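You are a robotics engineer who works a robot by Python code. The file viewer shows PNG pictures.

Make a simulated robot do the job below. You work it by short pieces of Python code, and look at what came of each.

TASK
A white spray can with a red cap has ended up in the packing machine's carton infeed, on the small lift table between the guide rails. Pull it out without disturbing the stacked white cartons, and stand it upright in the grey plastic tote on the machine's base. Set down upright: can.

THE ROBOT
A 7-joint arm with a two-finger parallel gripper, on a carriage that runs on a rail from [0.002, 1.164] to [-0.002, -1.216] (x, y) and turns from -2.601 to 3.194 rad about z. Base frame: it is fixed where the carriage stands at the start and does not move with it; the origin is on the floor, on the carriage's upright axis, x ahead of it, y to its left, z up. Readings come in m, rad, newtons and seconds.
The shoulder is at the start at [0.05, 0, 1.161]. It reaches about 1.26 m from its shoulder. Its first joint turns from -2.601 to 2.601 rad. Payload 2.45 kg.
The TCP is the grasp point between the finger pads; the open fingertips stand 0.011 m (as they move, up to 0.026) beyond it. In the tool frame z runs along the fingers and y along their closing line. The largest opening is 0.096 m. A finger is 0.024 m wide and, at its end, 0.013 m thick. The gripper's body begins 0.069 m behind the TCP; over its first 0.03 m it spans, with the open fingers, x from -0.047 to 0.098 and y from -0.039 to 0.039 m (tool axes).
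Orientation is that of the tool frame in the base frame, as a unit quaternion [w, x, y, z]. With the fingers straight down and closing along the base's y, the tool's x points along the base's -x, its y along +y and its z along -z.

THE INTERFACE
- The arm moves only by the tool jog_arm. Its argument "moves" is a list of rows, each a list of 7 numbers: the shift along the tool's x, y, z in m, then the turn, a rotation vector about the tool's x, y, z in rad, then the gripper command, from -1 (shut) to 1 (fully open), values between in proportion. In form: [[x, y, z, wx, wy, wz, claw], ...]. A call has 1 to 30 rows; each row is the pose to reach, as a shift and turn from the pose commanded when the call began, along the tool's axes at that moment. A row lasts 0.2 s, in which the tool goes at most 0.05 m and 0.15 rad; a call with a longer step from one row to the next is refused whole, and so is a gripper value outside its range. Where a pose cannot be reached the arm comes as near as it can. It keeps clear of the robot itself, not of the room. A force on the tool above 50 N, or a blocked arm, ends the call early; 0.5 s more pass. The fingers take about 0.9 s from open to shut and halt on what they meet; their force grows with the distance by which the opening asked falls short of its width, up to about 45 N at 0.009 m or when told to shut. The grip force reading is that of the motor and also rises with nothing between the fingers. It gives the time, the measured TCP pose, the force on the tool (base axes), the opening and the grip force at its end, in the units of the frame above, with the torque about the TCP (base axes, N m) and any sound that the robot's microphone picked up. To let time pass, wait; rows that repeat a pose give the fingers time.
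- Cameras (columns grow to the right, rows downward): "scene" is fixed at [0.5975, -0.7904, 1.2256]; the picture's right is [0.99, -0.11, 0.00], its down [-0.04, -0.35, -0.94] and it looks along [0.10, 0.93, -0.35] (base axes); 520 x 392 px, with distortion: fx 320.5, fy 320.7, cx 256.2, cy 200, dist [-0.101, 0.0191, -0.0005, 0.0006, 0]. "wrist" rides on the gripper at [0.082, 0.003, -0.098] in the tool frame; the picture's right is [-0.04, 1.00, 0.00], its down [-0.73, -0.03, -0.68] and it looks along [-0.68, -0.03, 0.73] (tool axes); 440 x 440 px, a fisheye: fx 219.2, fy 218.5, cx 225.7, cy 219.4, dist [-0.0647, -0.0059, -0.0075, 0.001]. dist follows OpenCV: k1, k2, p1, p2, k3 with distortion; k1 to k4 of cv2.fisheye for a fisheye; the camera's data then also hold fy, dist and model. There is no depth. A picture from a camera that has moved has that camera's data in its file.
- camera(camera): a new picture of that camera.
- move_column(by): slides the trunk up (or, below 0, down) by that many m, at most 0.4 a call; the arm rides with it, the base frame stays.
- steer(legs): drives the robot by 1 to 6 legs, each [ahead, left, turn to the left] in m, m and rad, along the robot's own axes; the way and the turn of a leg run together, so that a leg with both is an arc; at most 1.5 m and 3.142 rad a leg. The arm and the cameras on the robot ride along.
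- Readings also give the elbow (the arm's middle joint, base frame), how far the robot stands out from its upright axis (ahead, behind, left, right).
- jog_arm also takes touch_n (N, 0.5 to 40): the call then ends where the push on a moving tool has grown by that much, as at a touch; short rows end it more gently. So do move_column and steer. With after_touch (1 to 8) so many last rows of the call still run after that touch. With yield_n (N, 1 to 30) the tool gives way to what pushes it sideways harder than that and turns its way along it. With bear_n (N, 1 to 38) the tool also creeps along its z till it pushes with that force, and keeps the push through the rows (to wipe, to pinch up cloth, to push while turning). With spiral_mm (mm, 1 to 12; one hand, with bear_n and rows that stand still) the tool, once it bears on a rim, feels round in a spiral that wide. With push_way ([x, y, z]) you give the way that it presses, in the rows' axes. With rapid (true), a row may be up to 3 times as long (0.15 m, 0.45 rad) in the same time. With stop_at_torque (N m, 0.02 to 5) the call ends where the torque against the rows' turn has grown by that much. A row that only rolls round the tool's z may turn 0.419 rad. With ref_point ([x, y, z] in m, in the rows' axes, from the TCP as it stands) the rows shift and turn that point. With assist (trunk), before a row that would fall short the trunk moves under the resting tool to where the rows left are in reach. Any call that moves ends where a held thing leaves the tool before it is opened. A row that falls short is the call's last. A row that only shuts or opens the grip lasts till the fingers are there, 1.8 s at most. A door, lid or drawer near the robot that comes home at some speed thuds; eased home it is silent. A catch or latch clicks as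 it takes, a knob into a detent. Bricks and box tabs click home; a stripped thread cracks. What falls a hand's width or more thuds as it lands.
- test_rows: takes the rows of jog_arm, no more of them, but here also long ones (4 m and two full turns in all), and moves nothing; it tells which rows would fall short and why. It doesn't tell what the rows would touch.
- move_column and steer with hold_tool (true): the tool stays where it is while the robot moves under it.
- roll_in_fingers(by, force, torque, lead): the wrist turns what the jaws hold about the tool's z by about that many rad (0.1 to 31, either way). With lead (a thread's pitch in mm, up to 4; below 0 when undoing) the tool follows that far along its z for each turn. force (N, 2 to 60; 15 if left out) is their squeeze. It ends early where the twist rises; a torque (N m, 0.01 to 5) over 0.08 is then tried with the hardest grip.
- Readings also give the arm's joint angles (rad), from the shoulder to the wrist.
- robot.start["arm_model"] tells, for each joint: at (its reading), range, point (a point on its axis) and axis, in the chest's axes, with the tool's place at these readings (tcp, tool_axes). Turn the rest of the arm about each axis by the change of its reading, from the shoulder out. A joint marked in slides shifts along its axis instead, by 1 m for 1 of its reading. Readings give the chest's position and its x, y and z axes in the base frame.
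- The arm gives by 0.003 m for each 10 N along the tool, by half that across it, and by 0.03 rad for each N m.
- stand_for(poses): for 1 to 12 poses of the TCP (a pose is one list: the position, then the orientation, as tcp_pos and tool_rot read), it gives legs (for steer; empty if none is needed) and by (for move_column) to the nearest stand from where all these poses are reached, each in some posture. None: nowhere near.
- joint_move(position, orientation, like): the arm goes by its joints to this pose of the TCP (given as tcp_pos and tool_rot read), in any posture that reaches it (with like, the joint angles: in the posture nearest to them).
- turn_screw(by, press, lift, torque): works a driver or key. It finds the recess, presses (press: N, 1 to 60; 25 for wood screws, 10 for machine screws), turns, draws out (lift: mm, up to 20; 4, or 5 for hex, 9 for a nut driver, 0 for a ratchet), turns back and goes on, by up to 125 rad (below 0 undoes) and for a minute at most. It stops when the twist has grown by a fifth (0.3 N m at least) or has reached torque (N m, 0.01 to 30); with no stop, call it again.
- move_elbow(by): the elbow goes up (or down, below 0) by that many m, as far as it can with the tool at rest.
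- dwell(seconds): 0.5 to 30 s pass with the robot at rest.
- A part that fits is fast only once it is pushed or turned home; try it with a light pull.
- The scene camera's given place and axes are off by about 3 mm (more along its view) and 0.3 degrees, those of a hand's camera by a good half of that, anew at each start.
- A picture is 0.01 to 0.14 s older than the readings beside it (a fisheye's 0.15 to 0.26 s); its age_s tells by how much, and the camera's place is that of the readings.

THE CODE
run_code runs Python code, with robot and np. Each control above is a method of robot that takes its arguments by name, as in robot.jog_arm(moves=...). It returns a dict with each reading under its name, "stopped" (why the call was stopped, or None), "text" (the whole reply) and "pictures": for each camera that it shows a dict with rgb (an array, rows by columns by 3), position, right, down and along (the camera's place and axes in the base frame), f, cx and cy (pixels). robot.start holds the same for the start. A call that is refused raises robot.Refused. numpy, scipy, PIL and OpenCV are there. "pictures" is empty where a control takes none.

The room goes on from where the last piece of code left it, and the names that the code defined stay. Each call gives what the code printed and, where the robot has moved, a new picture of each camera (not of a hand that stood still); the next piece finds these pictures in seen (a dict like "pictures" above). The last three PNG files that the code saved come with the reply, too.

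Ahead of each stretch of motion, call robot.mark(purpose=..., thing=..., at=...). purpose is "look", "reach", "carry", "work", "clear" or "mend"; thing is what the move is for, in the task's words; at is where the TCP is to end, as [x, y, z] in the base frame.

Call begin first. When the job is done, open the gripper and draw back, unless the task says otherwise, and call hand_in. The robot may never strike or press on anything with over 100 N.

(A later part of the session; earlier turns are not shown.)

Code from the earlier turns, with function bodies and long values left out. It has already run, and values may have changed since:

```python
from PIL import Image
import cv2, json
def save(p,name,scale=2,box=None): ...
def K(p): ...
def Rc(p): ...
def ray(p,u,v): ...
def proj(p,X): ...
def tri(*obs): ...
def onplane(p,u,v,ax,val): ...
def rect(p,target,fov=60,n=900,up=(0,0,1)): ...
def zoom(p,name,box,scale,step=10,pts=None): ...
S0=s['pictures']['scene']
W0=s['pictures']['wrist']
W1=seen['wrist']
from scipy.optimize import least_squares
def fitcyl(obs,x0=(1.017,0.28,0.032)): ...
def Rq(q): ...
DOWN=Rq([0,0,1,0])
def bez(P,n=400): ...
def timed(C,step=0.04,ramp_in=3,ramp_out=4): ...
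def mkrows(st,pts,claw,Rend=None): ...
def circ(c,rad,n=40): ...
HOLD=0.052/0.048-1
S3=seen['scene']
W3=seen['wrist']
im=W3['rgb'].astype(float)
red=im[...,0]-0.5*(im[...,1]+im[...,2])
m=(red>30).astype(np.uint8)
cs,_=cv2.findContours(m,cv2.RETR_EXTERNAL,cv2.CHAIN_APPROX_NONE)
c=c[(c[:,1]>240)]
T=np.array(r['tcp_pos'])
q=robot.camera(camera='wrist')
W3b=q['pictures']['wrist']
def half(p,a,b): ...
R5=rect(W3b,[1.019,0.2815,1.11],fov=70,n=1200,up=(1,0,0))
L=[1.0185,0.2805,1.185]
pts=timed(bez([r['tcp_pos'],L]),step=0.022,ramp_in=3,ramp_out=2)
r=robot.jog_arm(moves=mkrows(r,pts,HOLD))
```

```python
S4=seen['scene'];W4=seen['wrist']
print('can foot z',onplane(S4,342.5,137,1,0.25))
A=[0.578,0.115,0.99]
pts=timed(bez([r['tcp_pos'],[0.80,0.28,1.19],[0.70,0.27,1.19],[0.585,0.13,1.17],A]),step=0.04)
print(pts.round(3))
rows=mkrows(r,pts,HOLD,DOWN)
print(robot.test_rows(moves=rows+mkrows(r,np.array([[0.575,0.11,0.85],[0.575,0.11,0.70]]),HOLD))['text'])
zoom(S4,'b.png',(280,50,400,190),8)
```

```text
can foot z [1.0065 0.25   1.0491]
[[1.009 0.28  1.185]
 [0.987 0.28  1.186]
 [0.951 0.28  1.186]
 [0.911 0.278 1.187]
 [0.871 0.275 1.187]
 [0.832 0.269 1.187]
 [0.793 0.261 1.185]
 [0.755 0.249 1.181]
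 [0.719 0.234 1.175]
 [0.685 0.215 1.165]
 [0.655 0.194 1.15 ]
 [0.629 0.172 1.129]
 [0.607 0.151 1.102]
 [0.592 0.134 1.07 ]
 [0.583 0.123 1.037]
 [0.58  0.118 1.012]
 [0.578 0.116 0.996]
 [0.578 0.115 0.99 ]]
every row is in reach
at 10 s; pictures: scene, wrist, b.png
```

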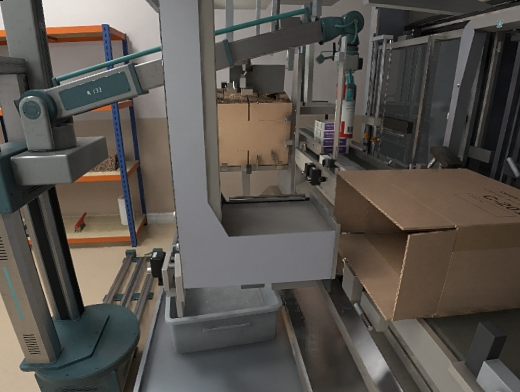

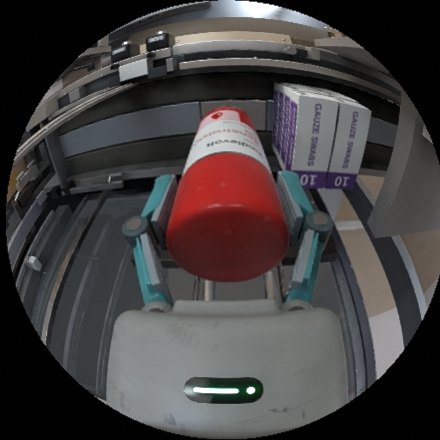

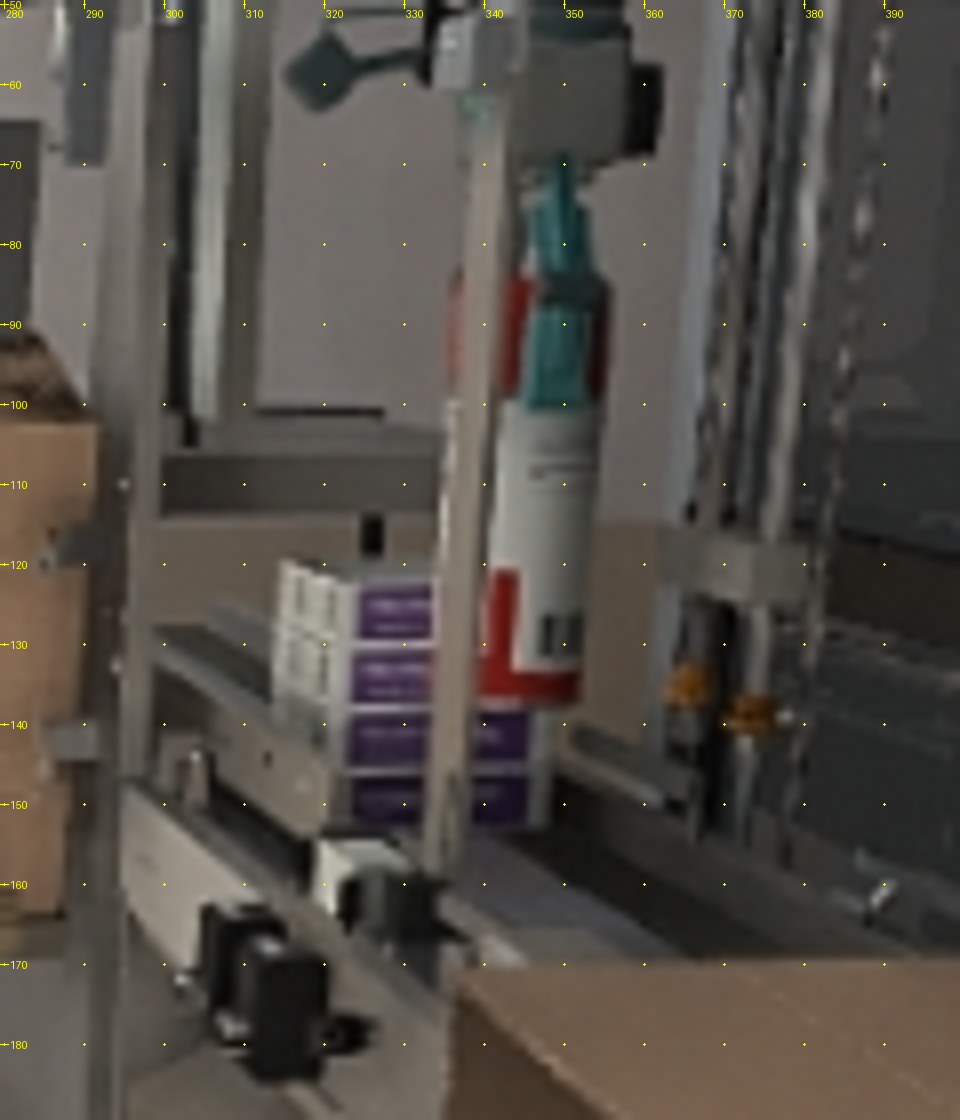

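```python
robot.mark(purpose="carry",thing="white spray can with a red cap",at=A)
r=robot.jog_arm(moves=rows)
print(r['text'])
```

```text
clock: 13.5
tcp_pos: [0.5773, 0.1168, 0.9897]
tool_rot: [-0.001, 0.001, 1.0, 0.0]
force: [0.6, -0.1, -3.9]
moment: [-0.02, 0.04, -0.01]
finger_gap: 0.0661
finger_force: 44.4
joint angles: [0.318, 1.653, 0.049, 0.049, -0.002, -1.655, -0.318]
elbow: [0.4797, 0.1482, 1.199]
joints allow a turn about the tool's z of: [3.316, -2.618]
trunk travel left (down, up): [-0.666, 0.044]
robot x, y, heading: [-0.0005, 0.2909, -0.003]
stands out: [0.626, 0.219, 1.082, 1.718]
chest position: [0.0013, 0.2924, 1.1603]
chest axes: [[1.0, -0.0037, -0.0002], [0.0037, 1.0, 0.0001], [0.0002, -0.0001, 1.0]]
at 14 s; pictures: scene, wrist
```

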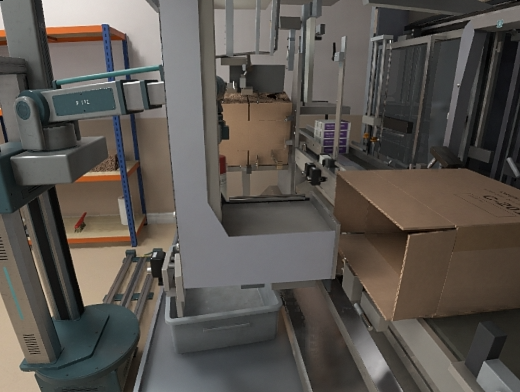

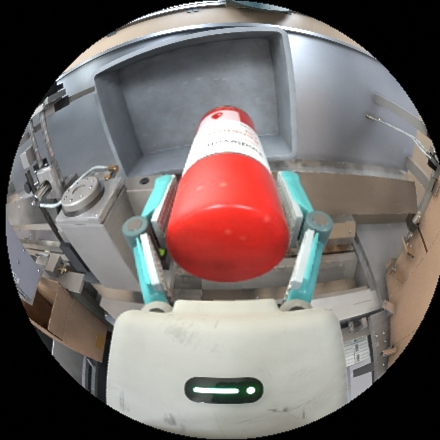

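```python
S5=seen['scene'];W5=seen['wrist']
C=np.array([[0.6859,0.2473,.57],[0.4166,0.2202,.57],[0.4581,-0.1442,.57],[.727,-.117,.57]])
E=np.vstack([np.linspace(C[i],C[(i+1)%4],12) for i in range(4)])
zoom(W5,'a.png',(60,0,330,200),5,pts=np.r_[E,circ([.575,.11,.57],.032)])
print(tri((W5,270,39),(W1,254,7.5)),tri((W5,119,70),(W1,139,30)),tri((W5,279,134),(W1,266.5,73),(W0,346.5,86)))
```

```text
(array([0.4317, 0.2134, 0.6141]), [0.0007, 0.0007]) (array([ 0.4638, -0.1361,  0.5884]), [0.0011, 0.0011]) (array([0.6856, 0.2453, 0.5737]), [0.0012, 0.0013, 0.0007])
at 14 s; pictures: a.png
```

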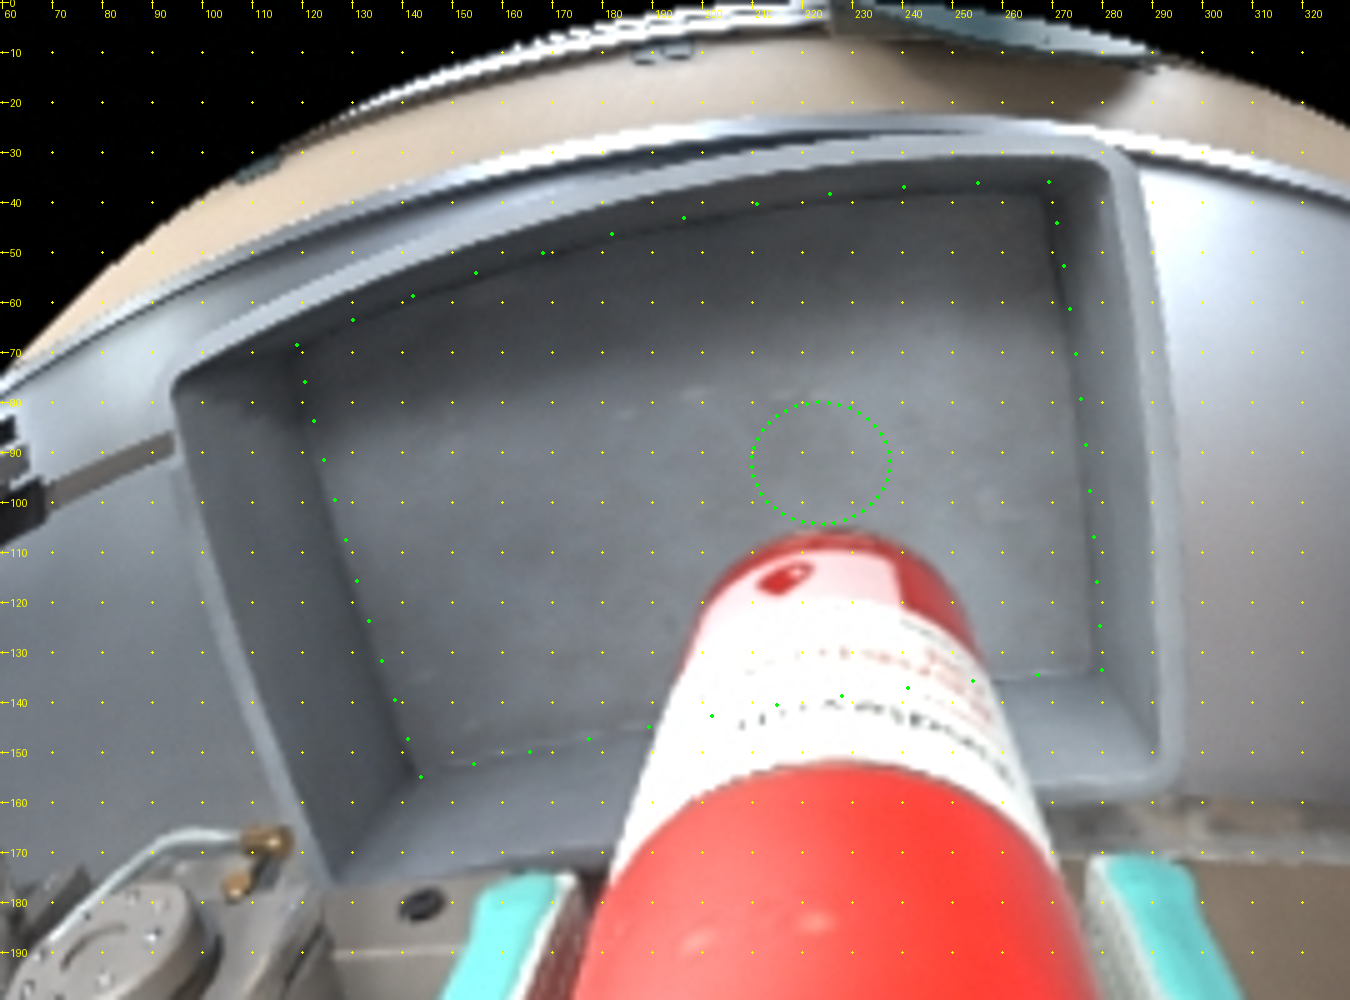

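```python
robot.mark(purpose="carry",thing="white spray can with a red cap",at=[0.577,0.116,0.708])
p=np.array(r['tcp_pos'])
pts=timed(bez([p,[p[0],p[1],0.728]]),step=0.04,ramp_in=2,ramp_out=4)
r=robot.jog_arm(moves=mkrows(r,pts,HOLD))
print(r['tcp_pos'],r['force'],r['stopped'])
if r['stopped'] is None and r['force'][2]<-1:
    r=robot.jog_arm(moves=[[0,0,0.003*(i+1),0,0,0,HOLD] for i in range(14)],touch_n=2.5)
print(r['text'])
```

```text
[0.5798, 0.1157, 0.7263] [-0.5, -0.1, -3.7] None
clock: 17.9
tcp_pos: [0.5794, 0.1157, 0.7132]
tool_rot: [-0.001, 0.001, 1.0, 0.0]
force: [-0.4, -0.5, -1.7]
moment: [0.04, 0.02, -0.02]
finger_gap: 0.0661
finger_force: 44.9
joint angles: [0.318, 1.178, 0.072, 0.072, 0.0, -1.182, -0.318]
elbow: [0.4905, 0.1426, 0.9679]
joints allow a turn about the tool's z of: [3.316, -2.618]
trunk travel left (down, up): [-0.666, 0.044]
robot x, y, heading: [-0.0005, 0.2909, -0.003]
stands out: [0.627, 0.218, 1.082, 1.718]
chest position: [0.0011, 0.2925, 1.1602]
chest axes: [[1.0, -0.0036, 0.0], [0.0036, 1.0, 0.0], [0.0, 0.0, 1.0]]
stopped in row 7: the force on the tool changed by as much as was asked; the commanded pose now lies on the row's line, as far along as the tool got
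at 18 s; pictures: scene, wrist
```

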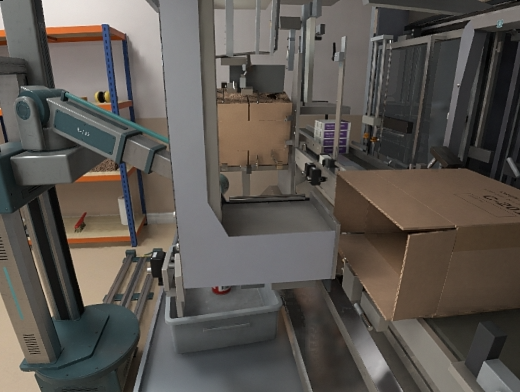

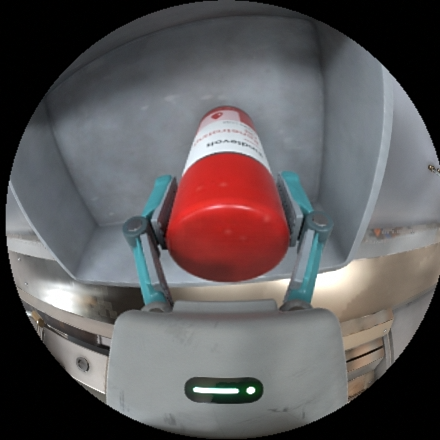

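```python
S6=seen['scene'];W6=seen['wrist']
zoom(S6,'a.png',(180,270,270,320),12,pts=circ([.580,.116,.573],.032))
print(tri((W6,97,227),(W5,143,153)),tri((W6,49,123),(W5,119,70)))
zoom(W6,'b.png',(0,0,440,320),3,step=20,pts=np.r_[E,circ([.581,.116,.573],.032)])
```

```text
(array([ 0.7118, -0.1078,  0.5908]), [0.0003, 0.0003]) (array([ 0.4886, -0.1193,  0.6055]), [0.0237, 0.0237])
at 18 s; pictures: a.png, b.png
```

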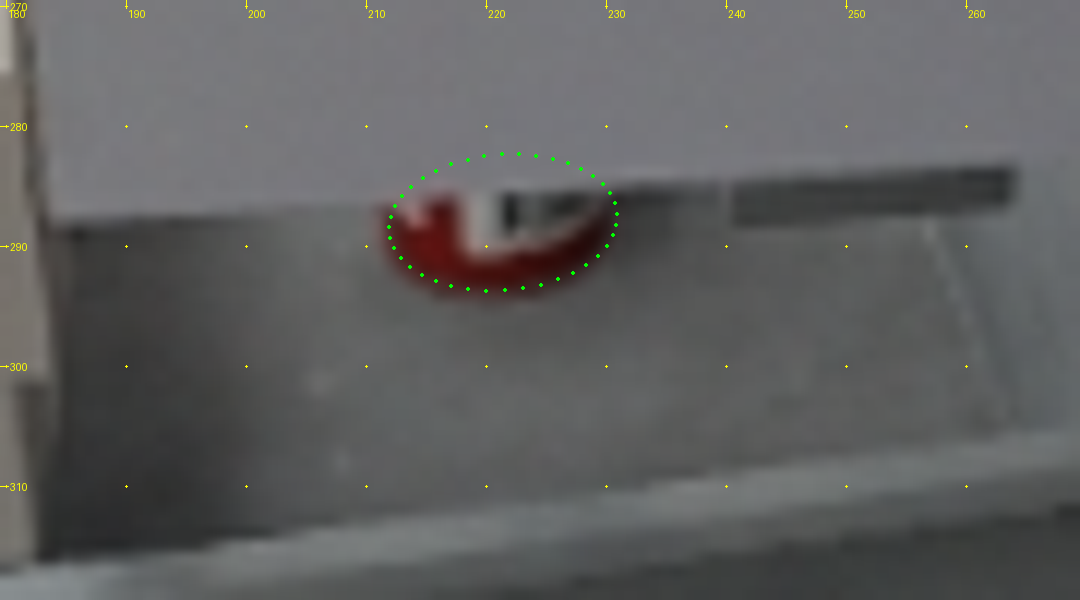

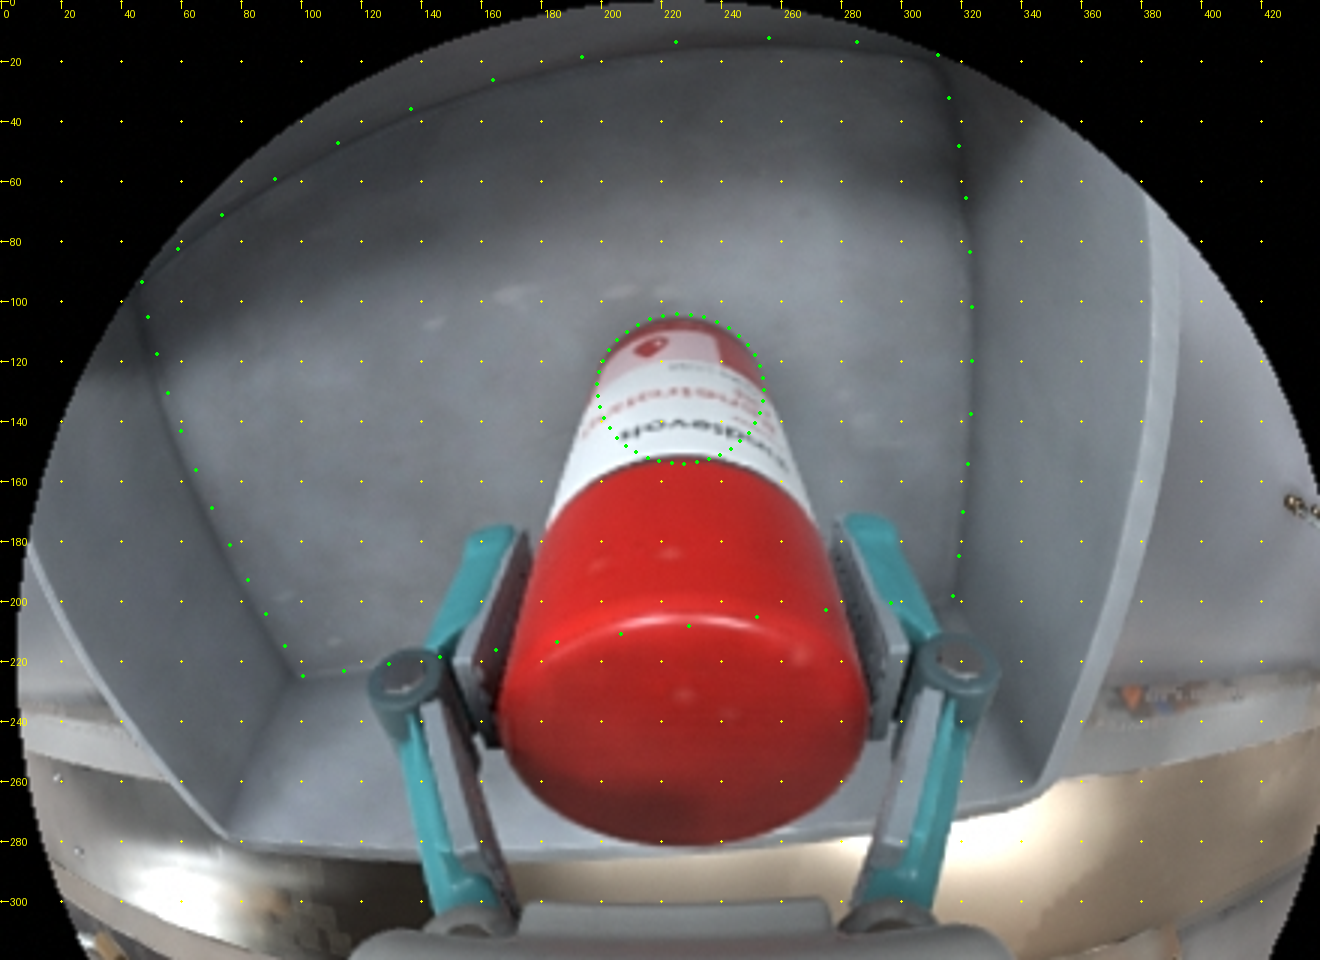

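```python
p=np.array(r['tcp_pos']);U=[float(p[0]),float(p[1]),0.93]
robot.mark(purpose="clear",thing="white spray can with a red cap",at=U)
pts=timed(bez([p,U]),step=0.04,ramp_in=3,ramp_out=3)
r=robot.jog_arm(moves=[[0,0,0,0,0,0,1]]+mkrows(r,pts,1))
print(r['text'])
W7=robot.camera(camera='wrist')['pictures']['wrist'];S7=robot.camera(camera='scene')['pictures']['scene']
zoom(W7,'a.png',(60,0,340,220),4,step=20,pts=np.r_[E,circ([.581,.116,.573],.032),circ([.581,.116,.744],.031)])
box=(280,80,390,180)
a=Image.fromarray(np.hstack([np.asarray(x['rgb'])[box[1]:box[3],box[0]:box[2]] for x in (S0,S7)]).astype(np.uint8));a.resize((a.width*6,a.height*6),Image.BICUBIC).save('b.png')
```

```text
clock: 21.0
tcp_pos: [0.5758, 0.114, 0.9316]
tool_rot: [0.001, 0.002, 1.0, 0.0]
force: [0.1, 0.0, 0.0]
moment: [-0.03, -0.01, -0.03]
finger_gap: 0.0958
finger_force: 0.1
joint angles: [0.321, 1.546, 0.049, 0.049, 0.0, -1.545, -0.321]
elbow: [0.4827, 0.1463, 1.1518]
joints allow a turn about the tool's z of: [3.316, -2.618]
trunk travel left (down, up): [-0.666, 0.044]
robot x, y, heading: [-0.0005, 0.2909, -0.003]
stands out: [0.625, 0.219, 1.082, 1.718]
chest position: [0.0011, 0.2925, 1.1603]
chest axes: [[1.0, -0.0037, 0.0], [0.0037, 1.0, 0.0], [0.0, 0.0, 1.0]]
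at 21 s; pictures: scene, wrist, a.png, b.png
```

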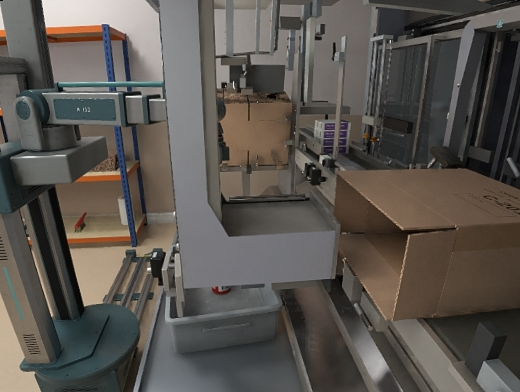

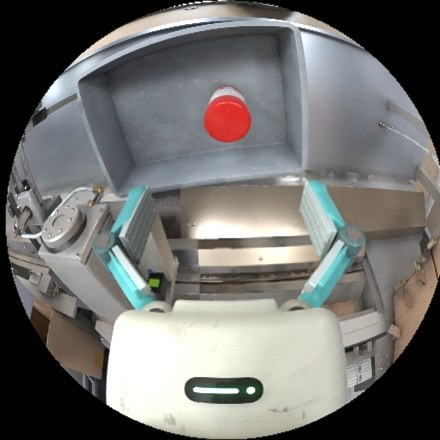

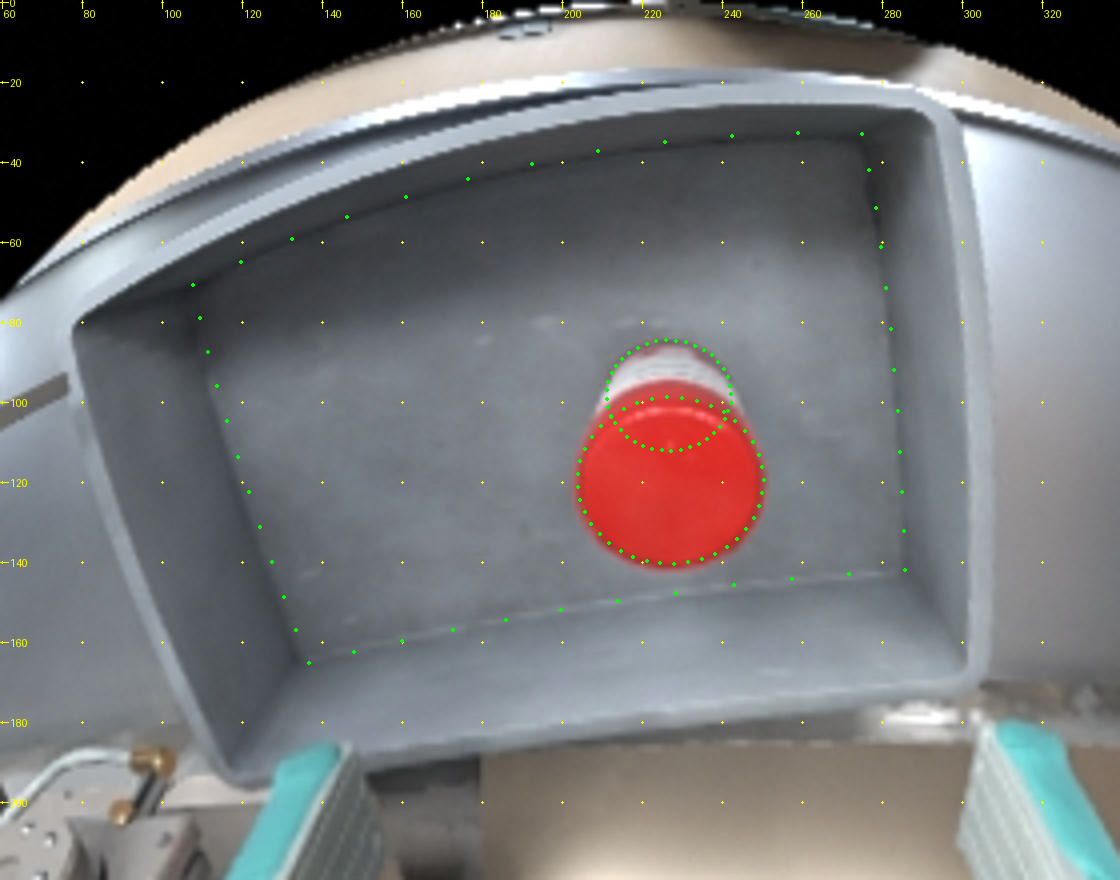

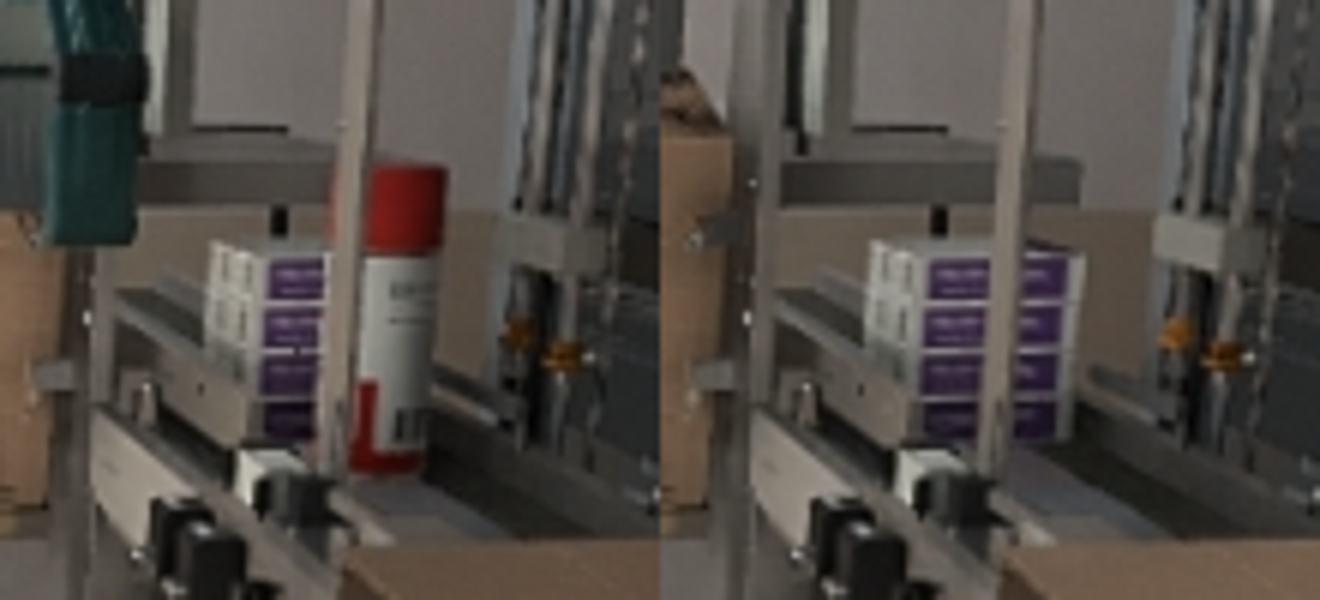

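Request:
hand_in()

```text
Handed in.
```

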